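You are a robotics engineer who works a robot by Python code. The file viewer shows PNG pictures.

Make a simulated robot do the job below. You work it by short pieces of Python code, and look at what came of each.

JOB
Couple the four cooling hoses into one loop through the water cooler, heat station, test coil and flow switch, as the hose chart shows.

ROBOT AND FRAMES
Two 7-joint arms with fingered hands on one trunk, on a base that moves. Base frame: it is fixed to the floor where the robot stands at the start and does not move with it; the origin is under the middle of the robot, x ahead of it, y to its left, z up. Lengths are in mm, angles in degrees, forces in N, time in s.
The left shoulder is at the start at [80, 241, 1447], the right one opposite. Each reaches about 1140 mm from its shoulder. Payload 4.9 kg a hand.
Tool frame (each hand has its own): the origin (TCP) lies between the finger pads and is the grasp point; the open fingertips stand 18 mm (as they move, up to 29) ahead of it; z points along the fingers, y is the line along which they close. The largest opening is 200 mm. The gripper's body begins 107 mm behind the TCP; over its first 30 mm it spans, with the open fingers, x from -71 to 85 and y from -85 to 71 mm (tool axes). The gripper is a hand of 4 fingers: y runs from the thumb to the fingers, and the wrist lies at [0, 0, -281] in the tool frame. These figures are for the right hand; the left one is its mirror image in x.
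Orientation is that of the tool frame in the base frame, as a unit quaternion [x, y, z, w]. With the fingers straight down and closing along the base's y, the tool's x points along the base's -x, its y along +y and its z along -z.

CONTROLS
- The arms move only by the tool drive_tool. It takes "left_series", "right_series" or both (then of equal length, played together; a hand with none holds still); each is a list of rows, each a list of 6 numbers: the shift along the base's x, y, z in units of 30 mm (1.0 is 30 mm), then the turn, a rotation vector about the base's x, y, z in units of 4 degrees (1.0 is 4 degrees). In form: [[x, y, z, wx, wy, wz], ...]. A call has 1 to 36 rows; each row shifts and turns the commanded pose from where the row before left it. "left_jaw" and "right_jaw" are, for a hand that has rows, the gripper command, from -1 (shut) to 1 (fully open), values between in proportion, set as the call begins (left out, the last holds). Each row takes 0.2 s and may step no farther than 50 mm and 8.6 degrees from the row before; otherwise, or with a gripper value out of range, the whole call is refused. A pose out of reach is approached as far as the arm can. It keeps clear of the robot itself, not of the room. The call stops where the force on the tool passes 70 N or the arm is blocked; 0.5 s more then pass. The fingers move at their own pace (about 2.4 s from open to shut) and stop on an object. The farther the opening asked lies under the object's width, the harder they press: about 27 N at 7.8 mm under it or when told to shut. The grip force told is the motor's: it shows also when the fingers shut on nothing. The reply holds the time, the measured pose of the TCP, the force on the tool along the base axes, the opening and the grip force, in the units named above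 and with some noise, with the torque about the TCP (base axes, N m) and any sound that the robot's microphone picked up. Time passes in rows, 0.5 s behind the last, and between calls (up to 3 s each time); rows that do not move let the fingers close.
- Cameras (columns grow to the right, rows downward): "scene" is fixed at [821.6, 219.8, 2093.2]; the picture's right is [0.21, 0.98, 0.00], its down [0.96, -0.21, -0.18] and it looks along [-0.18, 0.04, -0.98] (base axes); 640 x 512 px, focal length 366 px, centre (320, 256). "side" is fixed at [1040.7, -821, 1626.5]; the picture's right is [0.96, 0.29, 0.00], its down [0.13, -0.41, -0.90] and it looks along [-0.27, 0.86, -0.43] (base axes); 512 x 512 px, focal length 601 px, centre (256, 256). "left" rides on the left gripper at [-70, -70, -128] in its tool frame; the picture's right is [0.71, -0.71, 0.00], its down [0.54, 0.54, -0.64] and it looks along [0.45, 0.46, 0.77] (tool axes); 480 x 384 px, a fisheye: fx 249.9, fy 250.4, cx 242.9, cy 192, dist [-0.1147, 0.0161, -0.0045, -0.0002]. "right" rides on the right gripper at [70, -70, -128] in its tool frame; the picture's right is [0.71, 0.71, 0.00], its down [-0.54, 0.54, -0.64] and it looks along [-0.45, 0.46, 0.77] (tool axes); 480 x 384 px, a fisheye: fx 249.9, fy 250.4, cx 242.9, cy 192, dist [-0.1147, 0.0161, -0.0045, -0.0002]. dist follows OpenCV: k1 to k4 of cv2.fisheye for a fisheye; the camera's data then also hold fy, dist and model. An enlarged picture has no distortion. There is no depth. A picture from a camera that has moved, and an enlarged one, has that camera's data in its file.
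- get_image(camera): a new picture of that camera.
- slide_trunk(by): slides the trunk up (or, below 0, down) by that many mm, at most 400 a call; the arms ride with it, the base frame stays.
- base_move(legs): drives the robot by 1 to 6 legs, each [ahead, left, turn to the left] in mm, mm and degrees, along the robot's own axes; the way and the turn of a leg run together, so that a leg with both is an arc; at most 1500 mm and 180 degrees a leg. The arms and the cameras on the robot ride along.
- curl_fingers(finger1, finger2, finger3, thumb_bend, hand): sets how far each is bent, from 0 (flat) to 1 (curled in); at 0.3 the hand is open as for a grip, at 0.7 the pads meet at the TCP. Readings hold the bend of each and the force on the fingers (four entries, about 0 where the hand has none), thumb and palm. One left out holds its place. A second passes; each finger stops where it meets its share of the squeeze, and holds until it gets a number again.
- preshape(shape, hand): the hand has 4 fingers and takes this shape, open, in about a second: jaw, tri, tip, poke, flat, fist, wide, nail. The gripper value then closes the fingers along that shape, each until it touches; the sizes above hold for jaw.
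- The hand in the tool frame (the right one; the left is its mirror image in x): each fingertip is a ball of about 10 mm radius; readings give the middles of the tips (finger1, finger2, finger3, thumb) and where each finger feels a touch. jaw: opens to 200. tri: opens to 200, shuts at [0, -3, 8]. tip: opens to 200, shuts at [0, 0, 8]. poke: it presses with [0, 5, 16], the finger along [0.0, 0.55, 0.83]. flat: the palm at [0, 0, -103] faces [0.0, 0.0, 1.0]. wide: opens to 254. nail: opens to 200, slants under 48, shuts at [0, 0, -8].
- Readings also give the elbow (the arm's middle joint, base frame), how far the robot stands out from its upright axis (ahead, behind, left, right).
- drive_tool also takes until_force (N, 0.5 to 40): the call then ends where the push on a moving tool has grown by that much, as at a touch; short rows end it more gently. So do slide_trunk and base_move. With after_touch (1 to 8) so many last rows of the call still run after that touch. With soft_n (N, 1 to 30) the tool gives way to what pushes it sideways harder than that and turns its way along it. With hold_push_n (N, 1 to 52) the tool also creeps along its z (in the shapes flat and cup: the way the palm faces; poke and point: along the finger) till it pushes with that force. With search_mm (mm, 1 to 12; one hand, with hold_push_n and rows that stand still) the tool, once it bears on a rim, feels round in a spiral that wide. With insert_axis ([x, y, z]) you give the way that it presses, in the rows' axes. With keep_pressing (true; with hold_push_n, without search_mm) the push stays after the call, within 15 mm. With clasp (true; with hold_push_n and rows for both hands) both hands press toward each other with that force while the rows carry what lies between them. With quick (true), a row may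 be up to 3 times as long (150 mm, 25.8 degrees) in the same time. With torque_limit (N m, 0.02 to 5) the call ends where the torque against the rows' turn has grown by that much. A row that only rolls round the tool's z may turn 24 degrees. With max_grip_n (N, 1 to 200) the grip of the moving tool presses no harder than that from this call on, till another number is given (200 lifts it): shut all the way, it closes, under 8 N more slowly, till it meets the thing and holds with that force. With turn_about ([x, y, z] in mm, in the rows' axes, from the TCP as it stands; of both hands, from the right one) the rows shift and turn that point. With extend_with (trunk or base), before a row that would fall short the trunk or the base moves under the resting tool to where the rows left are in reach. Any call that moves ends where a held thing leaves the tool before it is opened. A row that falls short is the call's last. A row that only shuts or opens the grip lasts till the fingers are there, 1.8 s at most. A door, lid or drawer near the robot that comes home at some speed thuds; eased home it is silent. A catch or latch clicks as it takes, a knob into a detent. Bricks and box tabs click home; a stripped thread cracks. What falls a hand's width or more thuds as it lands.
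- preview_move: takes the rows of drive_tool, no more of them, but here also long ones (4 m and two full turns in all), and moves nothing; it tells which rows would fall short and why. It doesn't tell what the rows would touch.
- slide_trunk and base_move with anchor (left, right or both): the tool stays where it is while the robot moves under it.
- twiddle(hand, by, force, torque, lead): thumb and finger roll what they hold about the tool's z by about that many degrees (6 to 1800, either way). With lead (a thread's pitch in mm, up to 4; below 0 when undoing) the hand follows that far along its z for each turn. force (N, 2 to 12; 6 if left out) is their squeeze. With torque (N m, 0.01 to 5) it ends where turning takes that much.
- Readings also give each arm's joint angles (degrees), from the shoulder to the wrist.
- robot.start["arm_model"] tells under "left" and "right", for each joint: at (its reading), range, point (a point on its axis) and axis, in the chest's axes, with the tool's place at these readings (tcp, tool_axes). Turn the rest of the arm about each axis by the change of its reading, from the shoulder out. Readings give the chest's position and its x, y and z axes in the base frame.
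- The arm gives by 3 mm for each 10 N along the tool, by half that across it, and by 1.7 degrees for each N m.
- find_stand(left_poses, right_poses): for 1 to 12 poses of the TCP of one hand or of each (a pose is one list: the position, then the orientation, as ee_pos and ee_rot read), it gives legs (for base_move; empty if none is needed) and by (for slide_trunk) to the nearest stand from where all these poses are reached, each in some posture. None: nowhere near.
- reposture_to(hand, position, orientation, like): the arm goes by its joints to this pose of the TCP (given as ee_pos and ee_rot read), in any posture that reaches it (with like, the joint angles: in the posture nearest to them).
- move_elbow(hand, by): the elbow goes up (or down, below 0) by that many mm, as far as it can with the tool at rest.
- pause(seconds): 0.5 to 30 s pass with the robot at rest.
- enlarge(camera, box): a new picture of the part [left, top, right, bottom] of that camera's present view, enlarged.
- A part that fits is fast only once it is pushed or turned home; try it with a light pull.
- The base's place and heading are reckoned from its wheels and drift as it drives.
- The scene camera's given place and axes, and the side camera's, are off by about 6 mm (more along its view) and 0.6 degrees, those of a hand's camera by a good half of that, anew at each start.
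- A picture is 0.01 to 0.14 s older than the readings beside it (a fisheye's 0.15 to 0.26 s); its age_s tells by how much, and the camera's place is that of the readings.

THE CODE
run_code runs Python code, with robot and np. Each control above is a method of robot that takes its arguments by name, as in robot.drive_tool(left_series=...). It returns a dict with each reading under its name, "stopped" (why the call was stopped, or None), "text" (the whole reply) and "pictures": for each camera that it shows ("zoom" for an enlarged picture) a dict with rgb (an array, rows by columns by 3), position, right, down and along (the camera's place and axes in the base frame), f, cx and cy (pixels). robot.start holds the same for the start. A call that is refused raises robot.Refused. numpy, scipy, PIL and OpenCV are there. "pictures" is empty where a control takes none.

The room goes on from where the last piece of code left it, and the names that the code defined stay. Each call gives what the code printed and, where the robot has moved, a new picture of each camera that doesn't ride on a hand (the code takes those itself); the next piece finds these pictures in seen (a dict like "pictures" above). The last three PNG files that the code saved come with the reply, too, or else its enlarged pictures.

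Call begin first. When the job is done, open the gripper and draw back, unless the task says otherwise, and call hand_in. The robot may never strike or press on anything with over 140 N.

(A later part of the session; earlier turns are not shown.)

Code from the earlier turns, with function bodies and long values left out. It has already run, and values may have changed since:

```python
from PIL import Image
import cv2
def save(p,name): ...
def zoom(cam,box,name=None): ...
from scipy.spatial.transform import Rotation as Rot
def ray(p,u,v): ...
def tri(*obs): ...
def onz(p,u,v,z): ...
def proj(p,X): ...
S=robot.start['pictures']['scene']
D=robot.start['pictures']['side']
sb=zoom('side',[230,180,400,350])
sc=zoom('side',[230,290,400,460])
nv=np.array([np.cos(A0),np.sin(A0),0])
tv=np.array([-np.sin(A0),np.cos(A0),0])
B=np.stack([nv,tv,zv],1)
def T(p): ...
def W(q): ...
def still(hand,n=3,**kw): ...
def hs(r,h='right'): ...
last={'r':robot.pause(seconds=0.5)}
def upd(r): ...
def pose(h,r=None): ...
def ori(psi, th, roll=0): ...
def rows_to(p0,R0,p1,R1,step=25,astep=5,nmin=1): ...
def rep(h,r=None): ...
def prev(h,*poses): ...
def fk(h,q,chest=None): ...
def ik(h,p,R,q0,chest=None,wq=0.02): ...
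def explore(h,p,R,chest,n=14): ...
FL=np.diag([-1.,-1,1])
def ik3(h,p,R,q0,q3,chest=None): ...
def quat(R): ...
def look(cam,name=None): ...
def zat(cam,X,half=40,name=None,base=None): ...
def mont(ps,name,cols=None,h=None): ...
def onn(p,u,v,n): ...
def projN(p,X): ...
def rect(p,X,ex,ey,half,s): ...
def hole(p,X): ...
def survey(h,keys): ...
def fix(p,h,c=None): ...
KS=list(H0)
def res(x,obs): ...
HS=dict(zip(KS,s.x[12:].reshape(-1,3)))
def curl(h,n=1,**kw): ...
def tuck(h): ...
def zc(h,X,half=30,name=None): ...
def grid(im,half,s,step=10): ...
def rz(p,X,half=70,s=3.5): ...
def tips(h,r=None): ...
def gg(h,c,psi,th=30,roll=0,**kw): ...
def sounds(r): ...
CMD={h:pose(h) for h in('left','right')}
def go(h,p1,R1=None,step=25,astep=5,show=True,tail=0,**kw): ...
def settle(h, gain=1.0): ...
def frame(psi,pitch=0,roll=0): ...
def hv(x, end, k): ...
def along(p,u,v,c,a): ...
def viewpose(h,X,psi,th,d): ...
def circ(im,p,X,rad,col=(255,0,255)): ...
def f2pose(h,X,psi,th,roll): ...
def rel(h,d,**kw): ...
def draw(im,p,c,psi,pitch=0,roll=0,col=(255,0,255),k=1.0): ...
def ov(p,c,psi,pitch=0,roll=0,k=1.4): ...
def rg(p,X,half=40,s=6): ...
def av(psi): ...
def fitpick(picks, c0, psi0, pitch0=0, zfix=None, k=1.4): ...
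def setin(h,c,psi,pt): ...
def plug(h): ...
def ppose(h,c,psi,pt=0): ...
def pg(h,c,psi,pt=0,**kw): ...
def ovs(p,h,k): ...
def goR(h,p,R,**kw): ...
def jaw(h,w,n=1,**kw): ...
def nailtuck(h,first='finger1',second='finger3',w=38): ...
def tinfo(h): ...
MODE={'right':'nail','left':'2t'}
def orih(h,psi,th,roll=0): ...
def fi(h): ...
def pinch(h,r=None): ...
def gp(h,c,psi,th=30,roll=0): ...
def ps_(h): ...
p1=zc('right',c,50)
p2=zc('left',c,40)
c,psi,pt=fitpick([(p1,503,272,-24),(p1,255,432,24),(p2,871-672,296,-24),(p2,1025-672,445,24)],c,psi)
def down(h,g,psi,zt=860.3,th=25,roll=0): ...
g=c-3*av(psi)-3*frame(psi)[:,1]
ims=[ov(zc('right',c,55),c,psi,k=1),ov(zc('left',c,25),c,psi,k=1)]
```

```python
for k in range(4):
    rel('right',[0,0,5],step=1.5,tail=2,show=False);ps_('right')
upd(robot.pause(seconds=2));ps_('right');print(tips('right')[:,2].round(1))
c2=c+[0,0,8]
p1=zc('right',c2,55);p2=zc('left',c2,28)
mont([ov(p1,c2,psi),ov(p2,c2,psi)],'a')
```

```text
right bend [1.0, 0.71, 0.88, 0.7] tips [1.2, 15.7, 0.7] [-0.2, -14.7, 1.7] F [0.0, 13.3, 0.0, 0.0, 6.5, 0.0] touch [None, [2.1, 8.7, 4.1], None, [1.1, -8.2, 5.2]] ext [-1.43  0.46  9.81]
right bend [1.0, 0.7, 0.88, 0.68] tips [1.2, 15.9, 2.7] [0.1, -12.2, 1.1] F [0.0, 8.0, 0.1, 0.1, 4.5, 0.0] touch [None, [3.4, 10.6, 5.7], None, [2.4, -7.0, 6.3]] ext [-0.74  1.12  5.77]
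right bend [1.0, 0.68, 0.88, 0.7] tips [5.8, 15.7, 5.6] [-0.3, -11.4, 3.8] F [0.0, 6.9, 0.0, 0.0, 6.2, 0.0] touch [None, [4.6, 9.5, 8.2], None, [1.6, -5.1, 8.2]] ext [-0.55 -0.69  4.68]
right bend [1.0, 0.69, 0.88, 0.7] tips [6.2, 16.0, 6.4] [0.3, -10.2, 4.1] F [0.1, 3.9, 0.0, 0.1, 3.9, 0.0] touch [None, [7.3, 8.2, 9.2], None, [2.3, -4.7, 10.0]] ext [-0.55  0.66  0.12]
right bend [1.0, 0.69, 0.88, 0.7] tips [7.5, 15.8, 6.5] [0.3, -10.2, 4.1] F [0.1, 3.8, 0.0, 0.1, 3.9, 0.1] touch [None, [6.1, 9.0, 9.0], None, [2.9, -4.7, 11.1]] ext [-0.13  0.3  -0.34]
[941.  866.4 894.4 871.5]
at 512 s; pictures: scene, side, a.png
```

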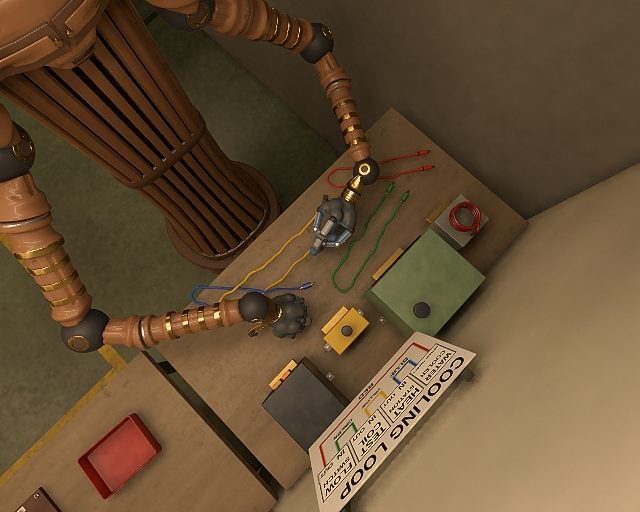

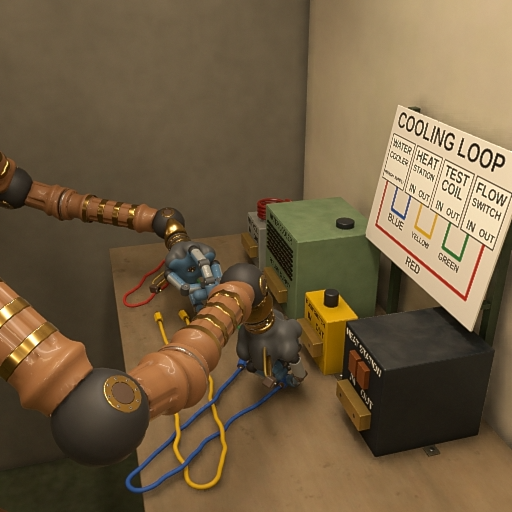

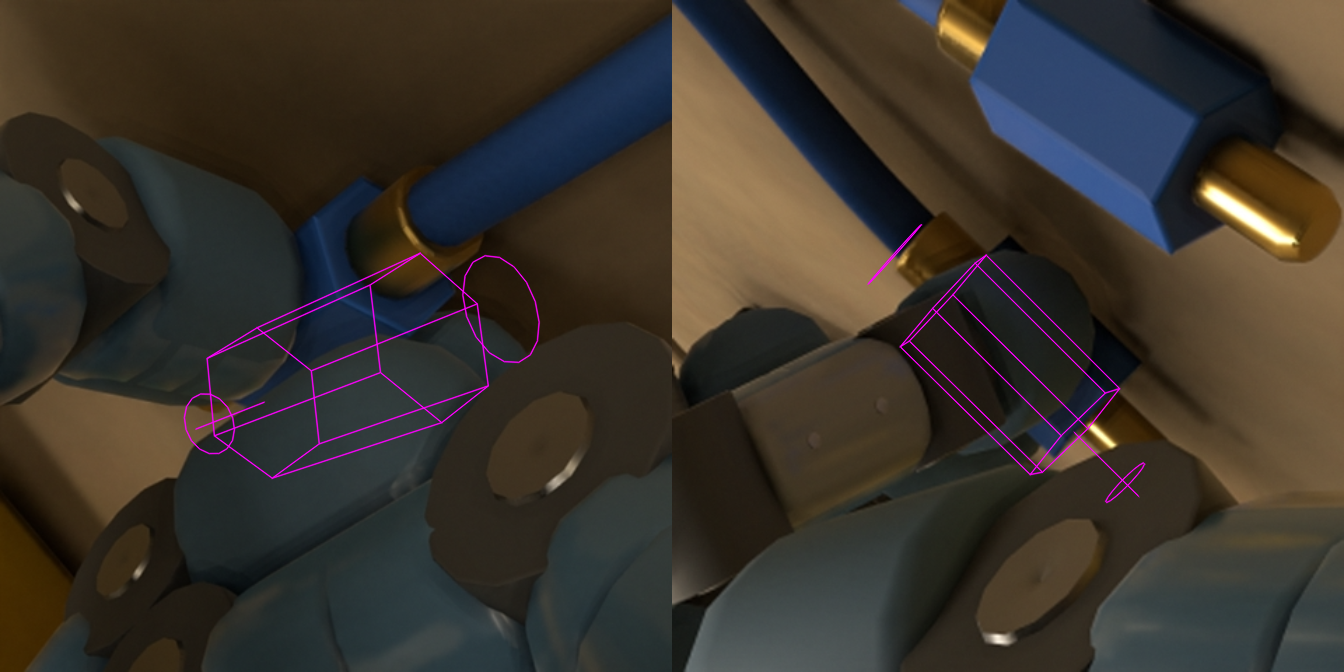

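```python
rel('right',[0,0,-2],step=1,show=False)
curl('right',1,finger2=0.6,thumb_bend=0.58)
rel('right',[-10,0,60],step=10,show=False)
goR('right',[660,-470,1000],ori(90,0))
upd(robot.preshape(shape='nail',hand='right'));upd(robot.pause(seconds=1.5));jaw('right',20,5)
goR('right',[660,-470,1000],ori(60,0))
vp=viewpose('left',W([660,-470,1060]),-90,85,520);print(T(vp[0]));go('left',*vp);upd(robot.pause(seconds=0.7))
p,R=pose('right');X=p+R@np.array([0,0,-70.])
q1=zc('left',X,75);a=grid(rect(q1,X,R[:,1],R[:,2],120,3),120,3,20)
goR('right',[660,-470,1000],ori(10,0));upd(robot.pause(seconds=0.7))
p,R=pose('right');X=p+R@np.array([0,0,-70.])
q2=zc('left',X,90);b=grid(rect(q2,X,R[:,0],R[:,2],180,2),180,2,20)
mont([a,b],'a');hs(last['r'])
```

```text
right t 519.2 pinch [ 661.96 -468.34  990.95] err [ 0.57  1.43 -2.7 ] 0.4 F [-0.07 -1.03 -0.4 ] elb [ 410. -795. 1350.] q [  53.   78. -103.  110.   74.  -82. -122.]
right t 528.0 pinch [ 661.5  -471.02 1004.85] err [ 1.35 -0.86 -2.8 ] 0.3 F [ 0.58  0.34 -0.5 ] elb [ 401. -795. 1329.] q [  54.   76. -101.  110.   73.  -85.  -92.]
[ 668.    -89.61 1090.47]
left t 532.3 pinch [ 667.89  -94.81 1091.  ] err [2.19 1.24 1.53] 0.6 F [-0.05 -0.08 -0.7 ] elb [ 257.  267. 1095.] q [  72.   38.  -81.   93.  121.  -77. -171.]
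right t 535.5 pinch [ 659.14 -469.89 1005.95] err [-0.86  0.34 -1.7 ] 0.5 F [0.13 0.39 0.5 ] elb [ 393. -790. 1295.] q [ 55.  70. -97. 110.  69. -91. -44.]
nail [0.0, 0.72, 0.0, 0.61] [[142.7, 0.6, -9.7], [0.4, 20.0, -8.1], [-146.6, -0.5, -12.7], [-0.2, -20.4, -7.2]] [0.0, 0.1, 0.0, 0.1, 0.0, 0.0] w 20.5 F 0.1
at 536 s; pictures: scene, side, a.png
```

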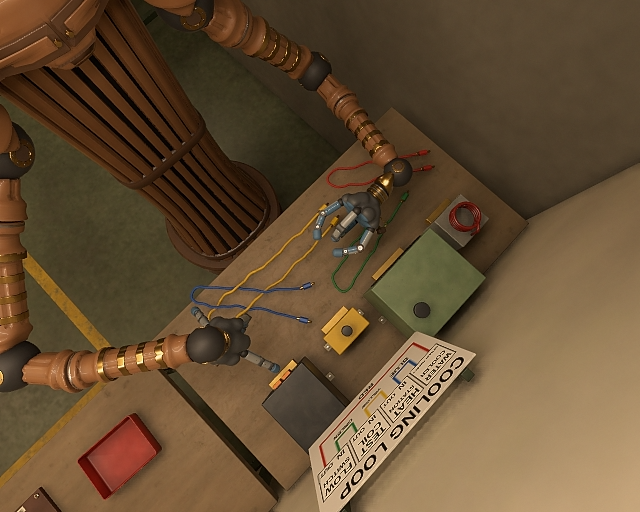

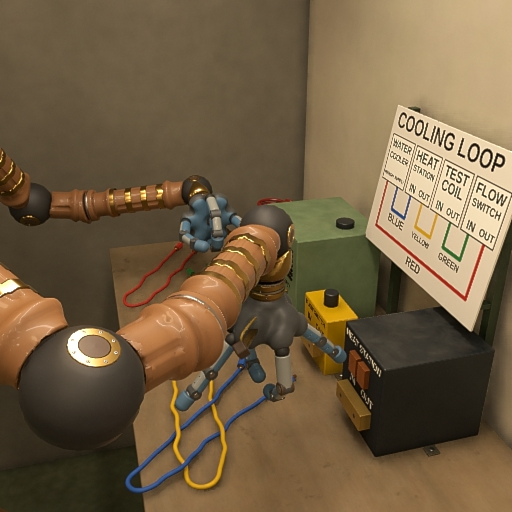

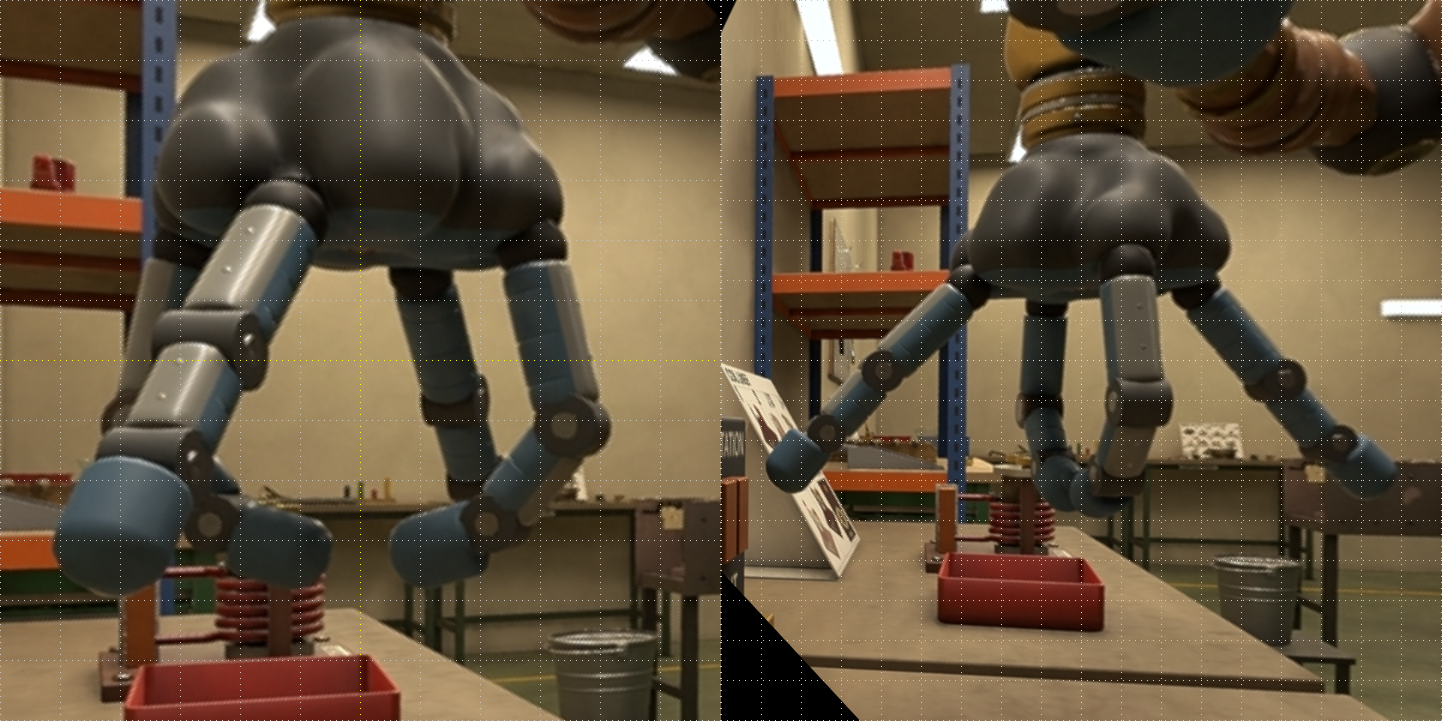

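```python
za=dict(S,f=1439.8,cx=-132.9,cy=496.2);zb=dict(S,f=1169.8,cx=288.0,cy=-12.8);sh=np.array([-4,-4.5,8])
for nm,a,b in [('flow FL',(zb,392,153),(sb,227,339)),('flow FR',(zb,300,250),(sb,291,425)),('flow BR',(zb,353,303),(sb,384,417)),('cool FL',(za,302,387),(sb,108,73)),('cool FR',(zb,450,90),(sb,203,187)),('coil FL',(za,420,253),(sb,53,99)),('coil FR',(za,318,360),(sb,86,147)),('coil top',(za,450,335),(sb,125,64)),('sw out',(zb,150,398),(sc,401,221)),('sw in',(zb,178,367),(sc,376,187)),('cool blkL',(za,181,463),(sb,101,265)),('coil blkL',(za,367,267),(sb,34,161))]:
    X,e=tri(a,b);print(nm,(T(X)+sh).round(),e.round(1))
print('chart low corner',T(tri((S,476,353),(D,366,235))[0])+sh,T(tri((S,409,331),(D,366,235))[0])+sh,tri((S,409,331),(D,366,235))[1],tri((S,476,353),(D,398,105)))
print('coil back',T(onz(za,535,348,975))+sh)
```

```text
flow FL [ 843. -164.  984.] [4. 4.]
flow FR [ 844. -289.  984.] [3.7 3.7]
flow BR [ 913. -289.  979.] [3.7 3.7]
cool FL [ 844.  149. 1080.] [4.8 4.8]
cool FR [ 841.  -99. 1080.] [6.9 6.9]
coil FL [843. 339. 984.] [7.3 7.3]
coil FR [842. 214. 984.] [5.6 5.6]
coil top [ 899.  277. 1037.] [5.2 5.2]
sw out [ 837. -474. 1009.] [2.9 2.9]
sw in [ 837. -438. 1009.] [3.7 3.7]
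cool blkL [821.  92. 925.] [5.3 5.3]
coil blkL [821. 330. 925.] [7.4 7.4]
chart low corner [1125.18    3.1  1029.22] [ 998.62 -112.98 1083.18] [10.17 10.17] (array([ 943.83,  504.48, 1362.23]), array([4.98, 4.98]))
coil back [954.56 346.69 983.  ]
at 536 s; pictures: none, as the robot has not moved
```

```python
RZ45=Rot.from_euler('z',45,degrees=True).as_matrix()
def orih(h,psi,th,roll=0):
    R=ori(psi,th,roll)
    if MODE[h]=='J': return R@RZ45
    if MODE[h]=='13': return np.stack([R[:,1],-R[:,0],R[:,2]],1)
    return R@FL if h=='left' else R
def fi(h): return {'13':(0,2),'J':(1,2)}.get(MODE[h],(1,3))
def gp(h,c,psi,th=30,roll=0):
    R=orih(h,psi,th,roll);pp={'nail':[0,0,-8.],'J':[-13 if h=='right' else 13,13,8.3]}.get(MODE[h],[0,0,8.3])
    return np.array(c,float)-R@np.array(pp),R
def ps_(h):
    r=last['r'];print(h,'tips',r[h+'_fingertips'],'F',r[h+'_finger forces'],'w',r[h+'_gripper_width'],'touch',r.get(h+'_touch'),'ext',T(r.get(h+'_mean force',r[h+'_ft_force'])))
vp=viewpose('left',W([760,-290,865]),-80,68,400);print(T(vp[0]));go('left',*vp)
MODE['right']='J'
upd(robot.preshape(shape='jaw',hand='right'));upd(robot.pause(seconds=1));jaw('right',62,5)
gg('right',W([720,-330,980]),30,5)
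gg('right',W([750,-297,900]),30,3);upd(robot.pause(seconds=0.7));ps_('right')
p1=zc('right',c,50);p2=zc('left',c,28)
mont([ov(p1,c,psi),ov(p2,c,psi)],'a')
```

```text
[708.56 -55.84 976.88]
left t 538.0 pinch [709.12 -61.86 977.16] err [1.82 0.16 3.12] 0.6 F [-0.52 -0.62 -0.3 ] elb [ 255.  280. 1109.] q [  74.   40.  -87.   89.  106.  -68. -169.]
right t 544.9 pinch [ 728.61 -321.1   978.32] err [-0.66  3.99 -2.67] 0.6 F [-0.42  0.63  0.2 ] elb [ 452. -696. 1246.] q [ 40.  64. -91. 104.  62. -91. -13.]
right t 546.2 pinch [ 759.71 -288.22  897.67] err [ 0.35  3.89 -3.13] 0.2 F [0.41 0.81 0.4 ] elb [ 470. -646. 1224.] q [ 32.  61. -93.  90.  60. -84. -17.]
right tips [[39.9, 0.2, 7.7], [-0.5, 40.4, 8.4], [-41.2, -0.1, 7.5], [-0.1, -40.8, 8.3]] F [0.0, 0.0, 0.0, 0.0, 0.0, 0.0] w 61.9 touch None ext [-0.15 -0.05  0.26]
at 547 s; pictures: scene, side, a.png
```

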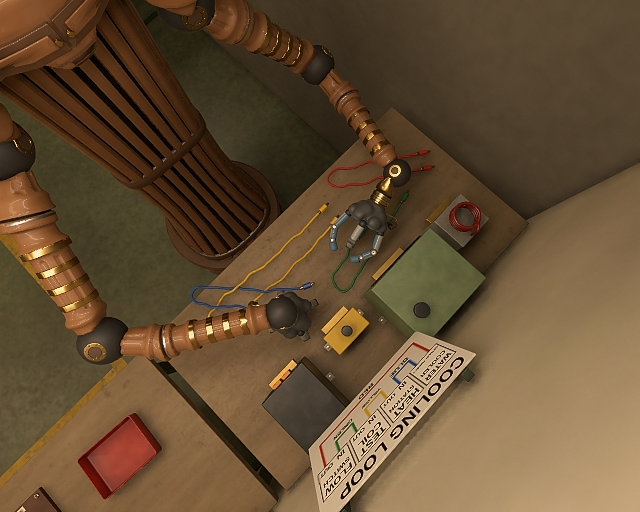

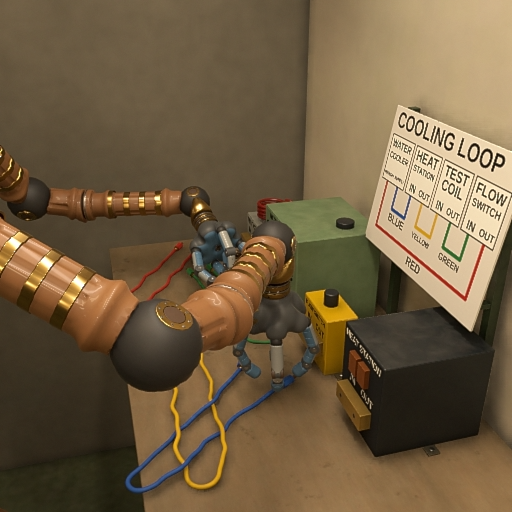

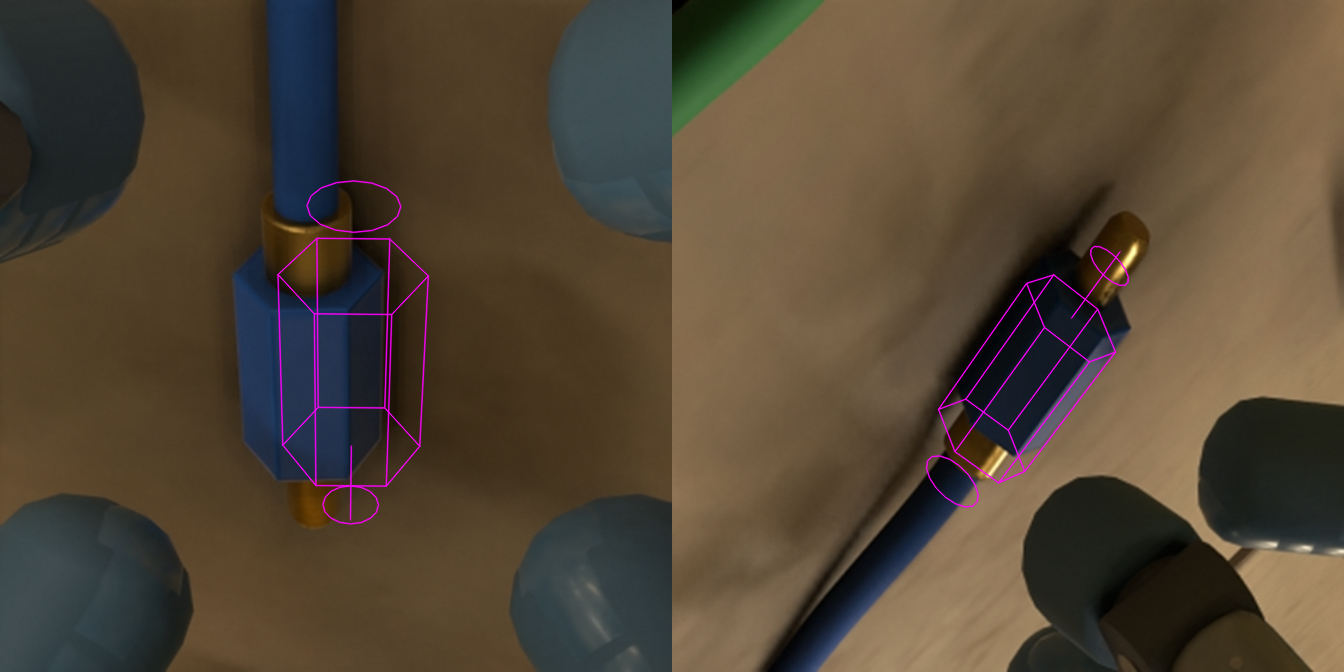

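```python
c,psi,pt=fitpick([(p1,307,209,-24),(p1,313,500,24),(p2,968-672,454,-24),(p2,1125-672,234,24)],c,psi)
g=c-5*av(psi)
gg('right',[g[0],g[1],885],psi,0,step=10,show=False);settle('right',0.7)
gg('right',[g[0],g[1],870],psi,0,step=4,tail=1);settle('right',0.5)
r=rel('right',[0,0,-12],step=1.2,until_force=2.5,show=False);upd(robot.pause(seconds=0.5));ps_('right');print(tips('right')[:,2].round(1))
ims=[ov(zc('right',c,55),c,psi,k=1)]
r=upd(robot.drive_tool(right_series=[[0]*6]*8,right_jaw=-1,hold_push_n=3,max_grip_n=200));sounds(r);CMD['right']=pose('right');ps_('right');print(tips('right')[:,2].round(1))
ims+=[ov(zc('right',c,55),c,psi,k=1)]
for k in range(2):
    rel('right',[0,0,8],step=2,tail=2,show=False);ps_('right')
upd(robot.pause(seconds=2));ps_('right');print(tips('right')[:,2].round(1))
c2=c+[0,0,14]
p1=zc('right',c2,55);p2=zc('left',c2,28)
mont(ims,'b');mont([ov(p1,c2,psi),ov(p2,c2,psi)],'a')
```

```text
fit [ 759.59 -297.87  856.  ] [29.06 -0.28] res 0.7
settle [ 0.21  0.91 -2.7 ] -> [0.07 0.88 1.1 ] 0.27
right t 549.7 pinch [ 763.15 -294.84  871.09] err [-1.56  0.75  0.8 ] 0.3 F [-0.19 -0.11 -0.5 ] elb [ 476. -629. 1223.] q [ 30.  60. -93.  84.  60. -84. -18.]
settle [-1.48  0.69  1.  ] -> [-0.66 -0.43 -2.1 ] 0.27
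  >> ["stopped in row 9 (right hand): the force on the tool changed by as much as was asked; the commanded pose now lies on the row's line, as far along as the tool got"]
right tips [[39.9, 0.2, 7.7], [-0.5, 40.4, 8.4], [-41.2, -0.1, 7.5], [-0.1, -40.8, 8.3]] F [0.0, 0.0, 0.0, 0.1, 0.0, 0.1] w 61.9 touch None ext [ 0.27 -0.36 -0.19]
[862.7 861.9 863.1 862.4]
right tips [[15.6, 0.9, 8.8], [1.3, 21.0, 7.6], [-18.3, -1.3, 5.6], [-0.1, -11.7, 9.0]] F [0.4, 3.9, 2.4, 0.0, 0.1, 0.0] w 11.4 touch [[14.8, -3.5, 22.3], [-3.5, 16.6, 10.9], [-13.6, 3.9, 10.1], None] ext [-1.07 -0.47  3.32]
[862.5 863.6 865.7 862.3]
right tips [[16.0, 2.4, 9.2], [1.2, 22.0, 6.9], [-18.3, -1.3, 5.6], [-0.1, -11.7, 9.0]] F [0.1, 2.5, 1.5, 0.1, 0.0, 0.1] w 11.3 touch [None, [-2.5, 15.9, 11.0], [-12.9, 3.7, 10.0], None] ext [ 0.24  0.72 -0.53]
right tips [[16.0, 2.4, 9.2], [1.2, 22.0, 6.9], [-18.3, -1.3, 5.6], [-0.1, -11.7, 9.0]] F [0.1, 2.6, 1.6, 0.0, 0.0, 0.0] w 11.3 touch [None, [-2.6, 15.8, 10.8], [-13.9, 3.8, 10.1], None] ext [-0.2  -0.42 -0.9 ]
right tips [[16.0, 2.4, 9.2], [1.2, 22.0, 6.9], [-18.3, -1.3, 5.6], [-0.1, -11.7, 9.0]] F [0.0, 2.5, 1.5, 0.0, 0.1, 0.0] w 11.3 touch [None, [-3.6, 15.5, 10.2], [-13.6, 4.5, 9.5], None] ext [-0.02  0.18 -0.67]
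[876.3 878.5 879.9 876.5]
at 562 s; pictures: scene, side, b.png, a.png
```

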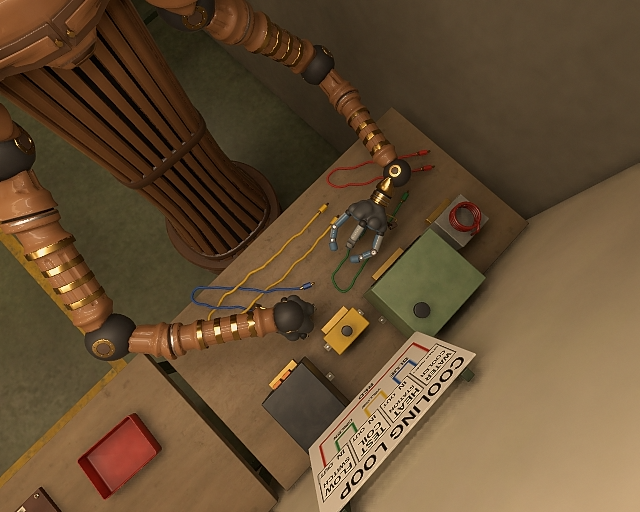

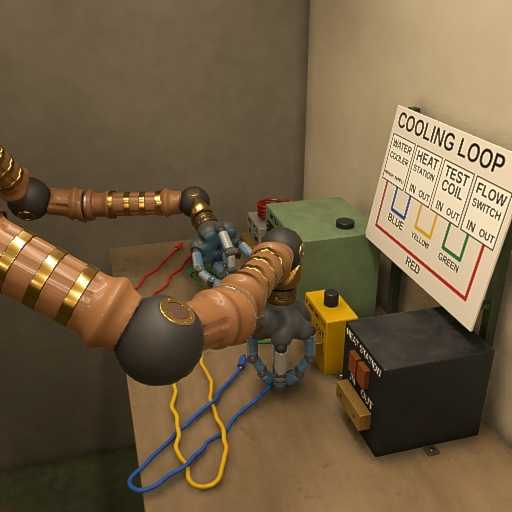

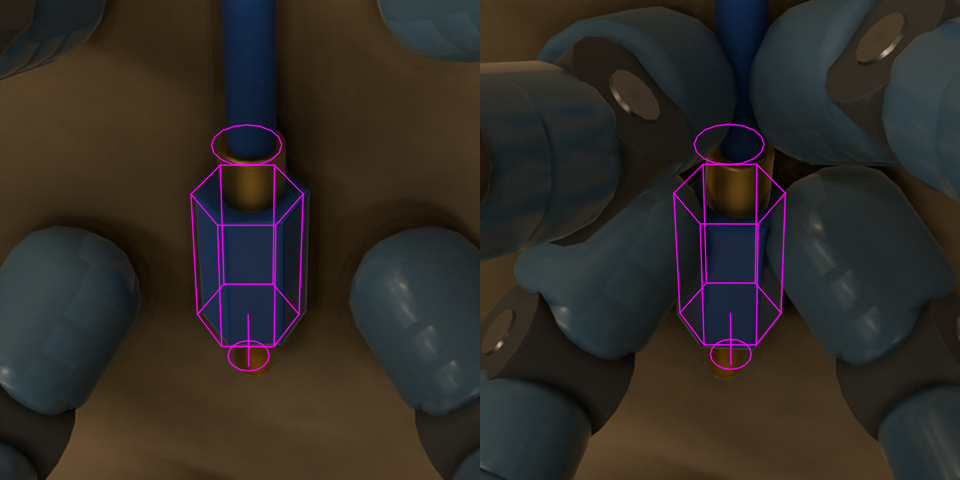

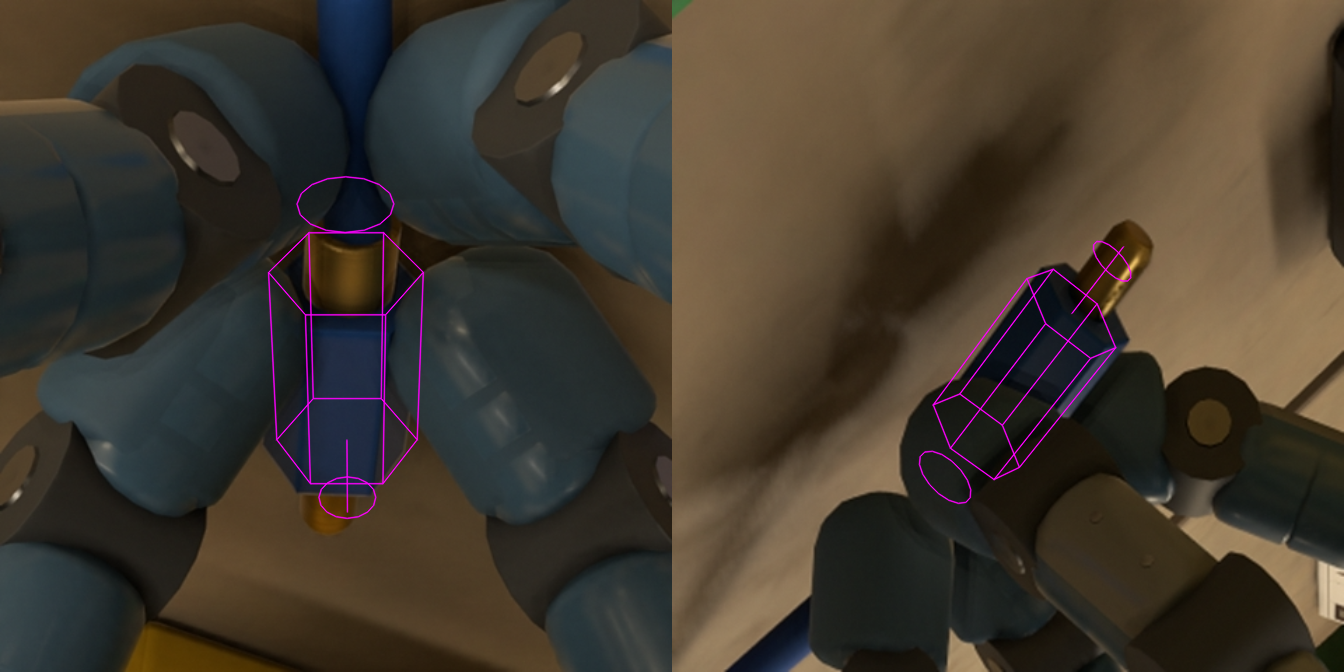

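```python
rel('right',[0,0,-12],step=2,show=False);jaw('right',60,5)
rel('right',[-20,-30,110],step=15,show=False)
def chain(pts,rs,n=6):
    out=[]
    for a,b,ra,rb in zip(pts[:-1],pts[1:],rs[:-1],rs[1:]):
        for s in np.linspace(0,1,n): out.append(np.r_[np.array(a)*(1-s)+np.array(b)*s,ra*(1-s)+rb*s])
    return out
def fing(d,prof,rs=(12,11.5,11,11.5)): return chain([[d[0]*r,d[1]*r,z] for r,z in prof],rs)
def body(h):
    sx=1 if h=='right' else -1
    o=[[44*np.cos(a),44*np.sin(a),-127,26] for a in np.arange(10)*np.pi/5]+[[0,0,-135,35],[0,0,-155,42],[0,0,-195,34],[0,0,-230,36],[0,0,-281,48],[sx*72,-72,-130,19],[sx*55,-55,-150,10]]
    return [np.array(x,float) for x in o]
def m_nail(h,w=18):
    e=(w-20)/2;pf=[(57,-108),(71+0.6*e,-50),(45+e,-16),(21+e,-7)];sp=[(57,-108),(98,-64),(127,-33),(145,-13)]
    return np.array(body(h)+fing((0,1),pf)+fing((0,-1),pf)+fing((1,0),sp)+fing((-1,0),sp))
def m_13(h,x=19):
    e=x-20;pf=[(57,-108),(60+0.55*e,-47),(38+0.9*e,-11),(21+e,8)]
    return np.array(body(h)+fing((1,0),pf)+fing((-1,0),pf)+fing((0,-1),[(57,-108),(30,-53),(-10,-42),(-35,-55)])+fing((0,1),[(57,-108),(50,-48),(18,-22),(-7,-32)]))
def place(M,p,R): return np.c_[M[:,:3]@R.T+p,M[:,3]]
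def clear(A,Bm): return (np.linalg.norm(A[:,None,:3]-Bm[None,:,:3],axis=2)-A[:,None,3]-Bm[None,:,3]).min()
def o13(psi,th,roll=0):
    R=ori(psi,th,roll);return np.stack([R[:,1],-R[:,0],R[:,2]],1)
out=[]
for flipA in(0,1):
  for sA,sB in[(6,-7),(8,-8),(9,-10),(-24,-2),(-26,-1),(-28,-2)]:
    for d in(90,110,130,150,180):
      for th in(20,30,40):
        RA=ori(0,0,-90)@(FL if flipA else np.eye(3));A=place(m_nail('left'),nv*sA-RA@[0,0,-5],RA)
        RB=o13(0,th,d-90);cl=min(clear(A,place(m_13('right',x),nv*sB-RB@[0,0,5],RB)) for x in(19,30))
        out.append((round(cl,1),flipA,sA,sB,d,th))
for sA in(6,8,9,-24,-26,-28):
    print(sA,[(d,max([(o[0],o[5],o[1]) for o in out if o[2]==sA and o[4]==d])) for d in(90,110,130,150,180)])
```

```text
6 [(90, (np.float64(-4.6), 40, 1)), (110, (np.float64(0.5), 40, 1)), (130, (np.float64(-2.8), 20, 1)), (150, (np.float64(-7.6), 20, 1)), (180, (np.float64(-11.0), 20, 1))]
8 [(90, (np.float64(-1.9), 40, 1)), (110, (np.float64(2.8), 40, 1)), (130, (np.float64(-0.9), 20, 1)), (150, (np.float64(-5.2), 20, 1)), (180, (np.float64(-8.0), 20, 1))]
9 [(90, (np.float64(0.6), 40, 1)), (110, (np.float64(5.2), 40, 1)), (130, (np.float64(1.3), 20, 1)), (150, (np.float64(-2.6), 20, 1)), (180, (np.float64(-5.0), 20, 1))]
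-24 [(90, (np.float64(-17.0), 30, 1)), (110, (np.float64(-11.3), 40, 1)), (130, (np.float64(-10.5), 20, 1)), (150, (np.float64(-5.2), 20, 1)), (180, (np.float64(-0.7), 20, 1))]
-26 [(90, (np.float64(-17.5), 30, 1)), (110, (np.float64(-11.8), 40, 1)), (130, (np.float64(-7.6), 20, 1)), (150, (np.float64(-2.5), 20, 1)), (180, (np.float64(2.2), 20, 1))]
-28 [(90, (np.float64(-17.4), 30, 1)), (110, (np.float64(-12.1), 40, 1)), (130, (np.float64(-6.6), 20, 1)), (150, (np.float64(-1.7), 20, 1)), (180, (np.float64(3.1), 20, 1))]
at 568 s; pictures: scene, side
```

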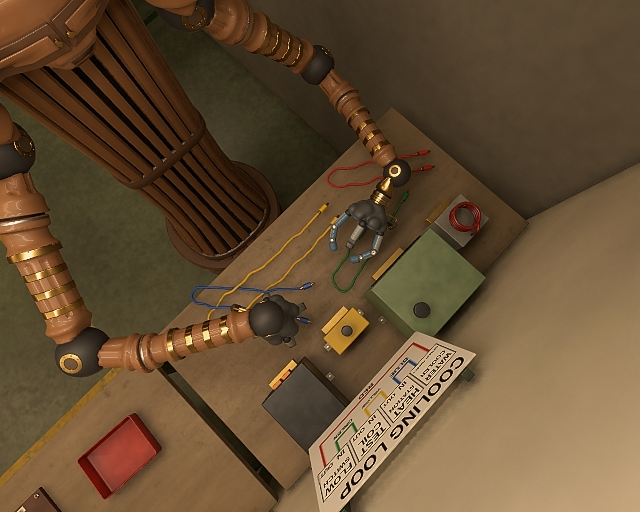

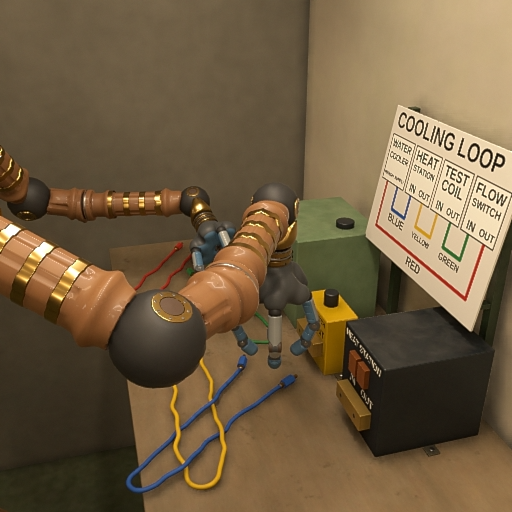

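```python
goR('right',[600,-640,1100],orih('right',10,25),show=False)
MODE['left']='nail'
go('left',W([600,130,1100]),ori(0,25)@FL)
def topview(name='t',z=850):
    # scene camera, shifted into the arm's frame
    ims=[]
    p=zoom('scene',[150,120,500,400]);p=dict(p,position=p['position']+W([-4,-4.5,7]))
    n0,t0,s=680,-80,0.9
    gt=t0-(np.arange(1200)-600)/s;gn=n0-(np.arange(560)-280)/s
    G=gt[None,:,None]*tv+gn[:,None,None]*nv+np.array([0,0,z+4.]);u,v=projN(p,G)
    im=cv2.remap(p['rgb'],u.astype(np.float32),v.astype(np.float32),cv2.INTER_CUBIC)
    for t in range(-700,600,100):
        x=int(600-(t-t0)*s);im[::7,x]=230;cv2.putText(im,str(t),(x-15,553),0,0.4,(255,255,255),1)
    for n in range(400,1000,100):
        y=int(280-(n-n0)*s);im[y,::7]=230;cv2.putText(im,str(n),(2,y-2),0,0.4,(255,255,255),1)
    Image.fromarray(im).save(name+'.png')
topview()
```

```text
left t 575.5 pinch [ 602.22  128.45 1096.11] err [-0.1   0.77  2.2 ] 0.5 F [ 0.31 -0.08  0.  ] elb [ 190.  374. 1187.] q [ 88.  54. -89. 139.  47. -98. -49.]
at 576 s; pictures: scene, side, t.png
```

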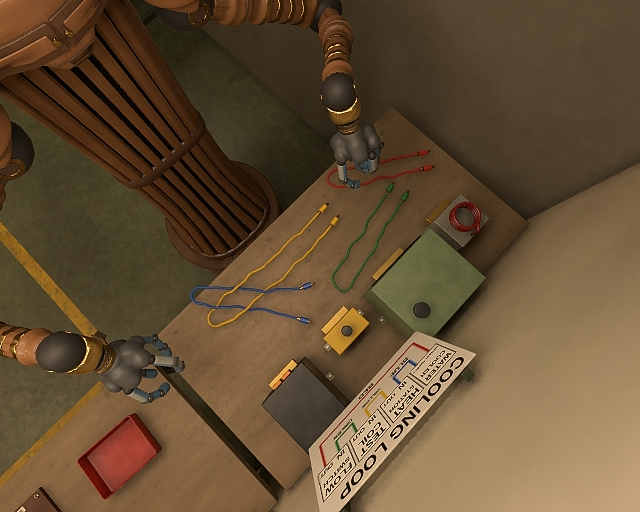

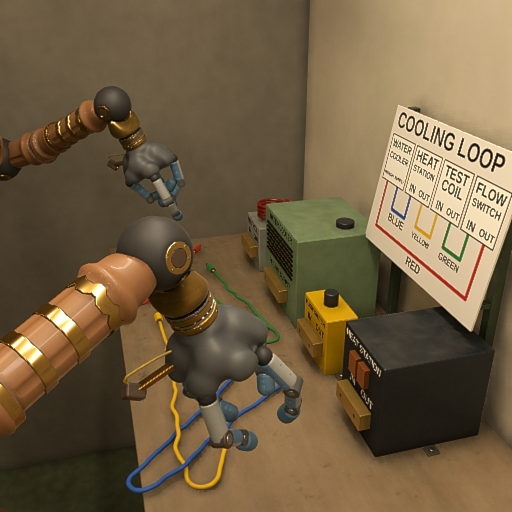

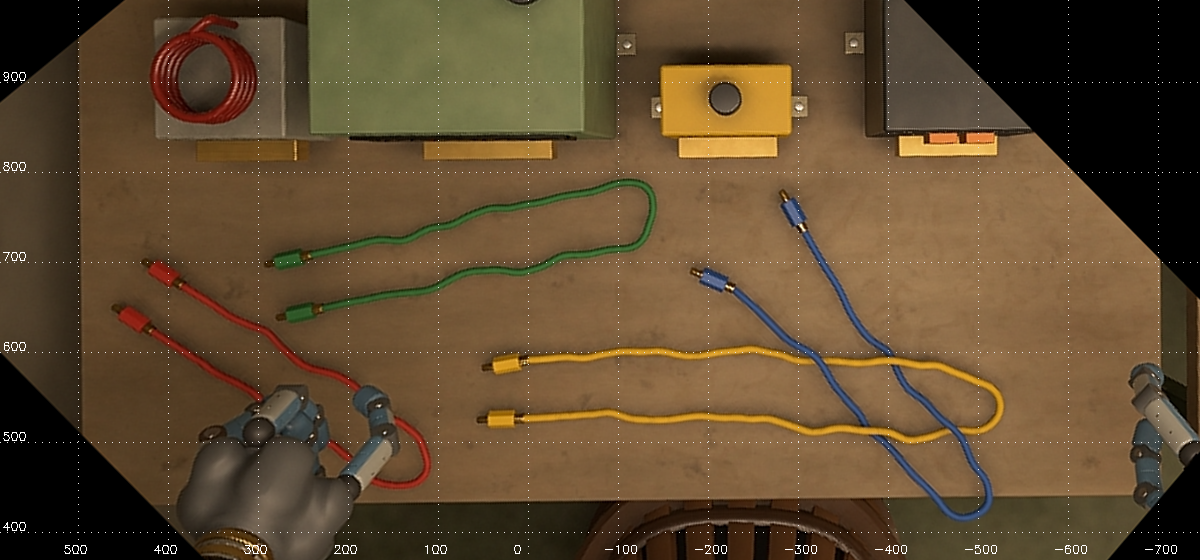

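```python
BOX={'heat':([844,-536,840],[1030,-378,1036]),'sw':([832,-490,970],[845,-422,1010]),'flow':([844,-288,840],[914,-163,984]),'knob':([862,-242,984],[894,-210,1013]),
'cool':([843,-99,840],[1050,149,1080]),'coilb':([844,214,840],[955,339,984]),'coil':([852,230,984],[946,324,1042]),
'b1':([822,-508,891],[845,-404,923]),'b2':([822,-277,891],[845,-173,923]),'b3':([822,-45,891],[845,94,923]),'b4':([822,224,891],[845,329,923]),
'table':([445,-700,700],[1090,506,849]),'wall':([-1000,550,0],[2000,700,3000])}
def envclear(M):
    P=M[:,:3]@B;o={}
    for k,(lo,hi) in BOX.items():
        d=np.linalg.norm(np.maximum(0,np.maximum(np.array(lo)-P,P-np.array(hi))),axis=1)-M[:,3];o[k]=round(float(d.min()),1)
    return sorted(o.items(),key=lambda x:x[1])[:3]
def oP(h,psi,th,roll,front=True):
    R=ori(psi,th,roll);return R if (h=='left')==front else R@FL
def m_nail2(h,front=True,xb=55):
    pf=[(57,-108),(70,-50),(44,-16),(20,-7)];sp=[(57,-108),(98,-64),(127,-33),(145,-13)];e=xb-20;bk=[(57,-108),(60+0.5*e,-48),(38+0.8*e,-12),(21+e,8)]
    f=-1 if (h=='left')==front else 1;rs=(12,11.5,11,12.5)
    return np.array(body(h)+fing((0,1),pf,rs)+fing((0,-1),pf,rs)+fing((f,0),sp,rs)+fing((-f,0),bk,rs))
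print('roll sign: palm goes to',T(-ori(0,0,-50)[:,2]))
for k in KS: HS[k]=W([822,T(HS[k])[1],907])
HS['coilIN']=W([822,306,907]);HS['coilOUT']=W([822,246,907])
for k,h in[('heatIN','left'),('heatOUT','right'),('flowIN','left'),('flowOUT','right'),('RET','left'),('SUP','right'),('coilIN','left'),('coilOUT','right')]:
    o=[]
    for th in range(25,66,5):
        best=None
        for ro in range(20,71,3):
            R=oP(h,0,th,-ro if h=='left' else ro);p=HS[k]-19*nv-R@[0,0,-5];e=envclear(place(m_nail2(h),p,R)[np.r_[0:17,17:29,35:47,53:89]])
            if best is None or e[0][1]>best[0]:best=(e[0][1],ro)
        o.append((th,best[1],best[0]))
    print(k,h,o)
for h,pp,ps,th,ro in[('left',[688,-207,857],63,0,0),('left',[803,-426,907],0,40,-52),('right',[688,-207,857],63,0,0),('right',[803,-487,907],0,40,52),('right',[803,-20,907],0,55,53)]:
    R=oP(h,ps,th,ro);print(h,pp);explore(h,W(pp),R,None,12)
```

```text
roll sign: palm goes to [0.   0.77 0.64]
heatIN left [(25, 65, 0.3), (30, 59, 6.6), (35, 53, 10.9), (40, 50, 15.0), (45, 50, 13.3), (50, 50, 11.5), (55, 50, 9.5), (60, 47, 8.0), (65, 47, 7.1)]
heatOUT right [(25, 65, 0.2), (30, 59, 6.2), (35, 53, 9.7), (40, 50, 14.2), (45, 50, 13.3), (50, 50, 11.5), (55, 50, 9.5), (60, 47, 8.0), (65, 47, 7.1)]
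flowIN left [(25, 44, 7.7), (30, 44, 11.5), (35, 41, 13.2), (40, 41, 10.8), (45, 41, 8.7), (50, 41, 6.8), (55, 38, 3.5), (60, 38, 2.2), (65, 38, 0.8)]
flowOUT right [(25, 53, 14.6), (30, 50, 17.8), (35, 50, 16.6), (40, 50, 15.0), (45, 50, 13.3), (50, 50, 11.5), (55, 50, 9.5), (60, 47, 8.0), (65, 47, 7.1)]
RET left [(25, 20, -12.5), (30, 20, -12.5), (35, 68, -8.6), (40, 65, -2.4), (45, 59, 0.9), (50, 56, 4.3), (55, 53, 4.5), (60, 50, 4.7), (65, 50, 5.1)]
SUP right [(25, 20, -12.5), (30, 20, -12.5), (35, 68, -7.9), (40, 65, -2.4), (45, 59, 1.7), (50, 56, 4.6), (55, 53, 5.3), (60, 50, 5.4), (65, 50, 5.1)]
coilIN left [(25, 47, 4.6), (30, 50, 12.9), (35, 50, 16.6), (40, 50, 15.0), (45, 50, 13.3), (50, 50, 11.5), (55, 50, 9.5), (60, 47, 8.0), (65, 47, 7.1)]
coilOUT right [(25, 47, 5.6), (30, 44, 10.7), (35, 41, 13.2), (40, 41, 10.8), (45, 44, 9.0), (50, 41, 6.8), (55, 41, 3.6), (60, 38, 2.2), (65, 38, 1.2)]
left [688, -207, 857]
   [  25.   68. -106.   88. -112.   74.   42.] margin 41 elbow [ 514.  147. 1267.]
   [  23.   74. -113.   88.   74.  -67. -135.] margin 34 elbow [ 534.  138. 1309.]
   [  20.   80. -119.   88. -100.   61.   47.] margin 28 elbow [ 548.  124. 1346.]
   [  27.   46.  -82.   88.   46.  -94. -150.] margin 21 elbow [ 435.  122. 1140.]
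   [ -45.   24.   34.   88.  -14. -107.  163.] margin 8 elbow [ 291. -124. 1052.]
   [   5.   96. -144.   88.  -76.   36.   46.] margin 3 elbow [ 574.   23. 1464.]
   [   5.   96. -145.   88.  -75.   36.   45.] margin 2 elbow [ 574.   23. 1464.]
left [803, -426, 907]
   [-10.  15. -23.  84.  20. -37. 137.] margin 35 elbow [ 275.  -30. 1025.]
   [-78.  31.  77.  83.  19. -48.  94.] margin 29 elbow [ 211. -212. 1067.]
   [-80.  37.  85.  83.  18. -50.  86.] margin 27 elbow [ 211. -246. 1090.]
   [-80.  41.  91.  83.  17. -51.  81.] margin 27 elbow [ 214. -268. 1108.]
   [  14.   70. -123.   84.  -17.  -33.  -99.] margin 24 elbow [ 536.   74. 1275.]
   [  24.   46.  -97.   84.    0.  -29. -152.] margin 20 elbow [ 436.  102. 1135.]
   [  25.   41.  -90.   84.    5.  -29. -165.] margin 7 elbow [ 409.   93. 1108.]
right [688, -207, 857]
   [  18.   67. -105.   83. -111.   74.  -83.] margin 41 elbow [ 518. -563. 1265.]
   [  17.   70. -108.   83. -108.   71.  -82.] margin 39 elbow [ 527. -560. 1284.]
   [-57.  89. 132.  83. -95. -48.   2.] margin 15 elbow [ 390. -113. 1411.]
   [   7.   31.  -50.   83.   24. -104.   70.] margin 11 elbow [ 375. -473. 1078.]
   [ -47.   27.   31.   83.  -14. -106.   41.] margin 9 elbow [ 295. -315. 1062.]
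   [ -10.   25.  -22.   83.    9. -107.   59.] margin 8 elbow [ 338. -416. 1058.]
right [803, -487, 907]
   [ 54.  14. -42.  88.  62. -65.  89.] margin 50 elbow [ 219. -563. 1018.]
   [ 49.  13. -36.  88.  61. -66.  89.] margin 49 elbow [ 221. -553. 1017.]
   [ 10.  11.  12.  88.  55. -74.  84.] margin 41 elbow [ 239. -500. 1014.]
   [ 70.  21. -67.  88.  69. -57.  94.] margin 37 elbow [ 209. -619. 1032.]
   [-20.  15.  49.  88.  48. -80.  78.] margin 35 elbow [ 262. -451. 1021.]
   [-23.  16.  54.  88.  47. -81.  77.] margin 34 elbow [ 267. -443. 1023.]
   [-31.  20.  67.  88.  42. -85.  74.] margin 30 elbow [ 285. -416. 1032.]
right [803, -20, 907]
   [-87.  29.  78.  80.  15. -25. 101.] margin 20 elbow [ 174. -247. 1059.]
   [-88.  44.  98.  80.  26. -31.  68.] margin 19 elbow [ 175. -163. 1121.]
   [-72.  73. 132.  80.  26. -47.  19.] margin 15 elbow [ 280.  -80. 1289.]
   [ 16.  33. -84.  80. 151.  36.  37.] margin 13 elbow [ 364. -501. 1072.]
   [-20.  14. -20.  80. 163.  25.  -8.] margin 1 elbow [ 249. -407. 1021.]
   [   2.   18.  -50.   80.  -23.  -28. -172.] margin 0 elbow [ 282. -444. 1029.]
   [ -87.   30.   79.   80. -164.   25.  -81.] margin 0 elbow [ 173. -243. 1061.]
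at 576 s; pictures: none, as the robot has not moved
```

```python
curl('left',3,finger3=0.5);curl('left',3,finger1=0.5)
upd(robot.preshape(shape='nail',hand='left'));upd(robot.pause(seconds=1.5));jaw('left',38,4)
CMD['left']=pose('left');CMD['right']=pose('right')
def orih(h,psi,th,roll=0):
    if MODE[h]=='nail': return oP(h,psi,th,roll)
    R=ori(psi,th,roll)
    if MODE[h]=='J': return R@RZ45
    if MODE[h]=='13': return np.stack([R[:,1],-R[:,0],R[:,2]],1)
c=W([688,-207,856.7]);psi=63
prev('left',gp('left',W([640,-50,1020]),120,0),gp('left',c+[0,0,50],psi,0))
gg('left',W([640,-50,1020]),120,0);gg('left',c+[0,0,45],psi,0)
def viewpose(h,X,psi,th,d):
    R=orih(h,psi,th);sx=1 if h=='left' else -1
    dv=R@np.array([sx*0.14,0.15,0.98]);cam=np.array(X)-d*dv
    return cam-R@np.array([-sx*70,-70,-128]),R
jaw('right',70,3)
vp=viewpose('right',c,100,62,420);print(T(vp[0]));go('right',*vp);upd(robot.pause(seconds=0.7))
p1=zc('left',c,55);p2=zc('right',c,28)
mont([ov(p1,c,psi),ov(p2,c,psi)],'a')
```

```text
every row is in reach
left fingertips at the last pose, as now bent (base frame): [[675.0, 348.0, 912.0], [661.0, 200.0, 907.0], [705.0, 58.0, 912.0], [719.0, 206.0, 907.0]]
left t 592.3 pinch [ 638.07  -49.07 1020.9 ] err [-1.29  0.92  1.1 ] 0.1 F [-0.93 -0.7   0.  ] elb [ 414.  301. 1253.] q [ 52.  64. -92. 115.  66. -98. -87.]
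left t 595.3 pinch [ 686.82 -204.68  901.8 ] err [-0.84  1.73  0.3 ] 0.3 F [-0.03  0.5   0.2 ] elb [ 502.  163. 1250.] q [  28.   65. -100.   93.   64.  -82. -138.]
[ 733.36 -447.13 1001.21]
right t 600.7 pinch [ 731.32 -426.64 1025.85] err [ 1.42 -1.54  0.29] 0.8 F [-1.07 -0.73 -0.9 ] elb [ 365. -740. 1187.] q [  54.   54.  -79.   68.  115.  -87. -138.]
at 601 s; pictures: scene, side, a.png
```

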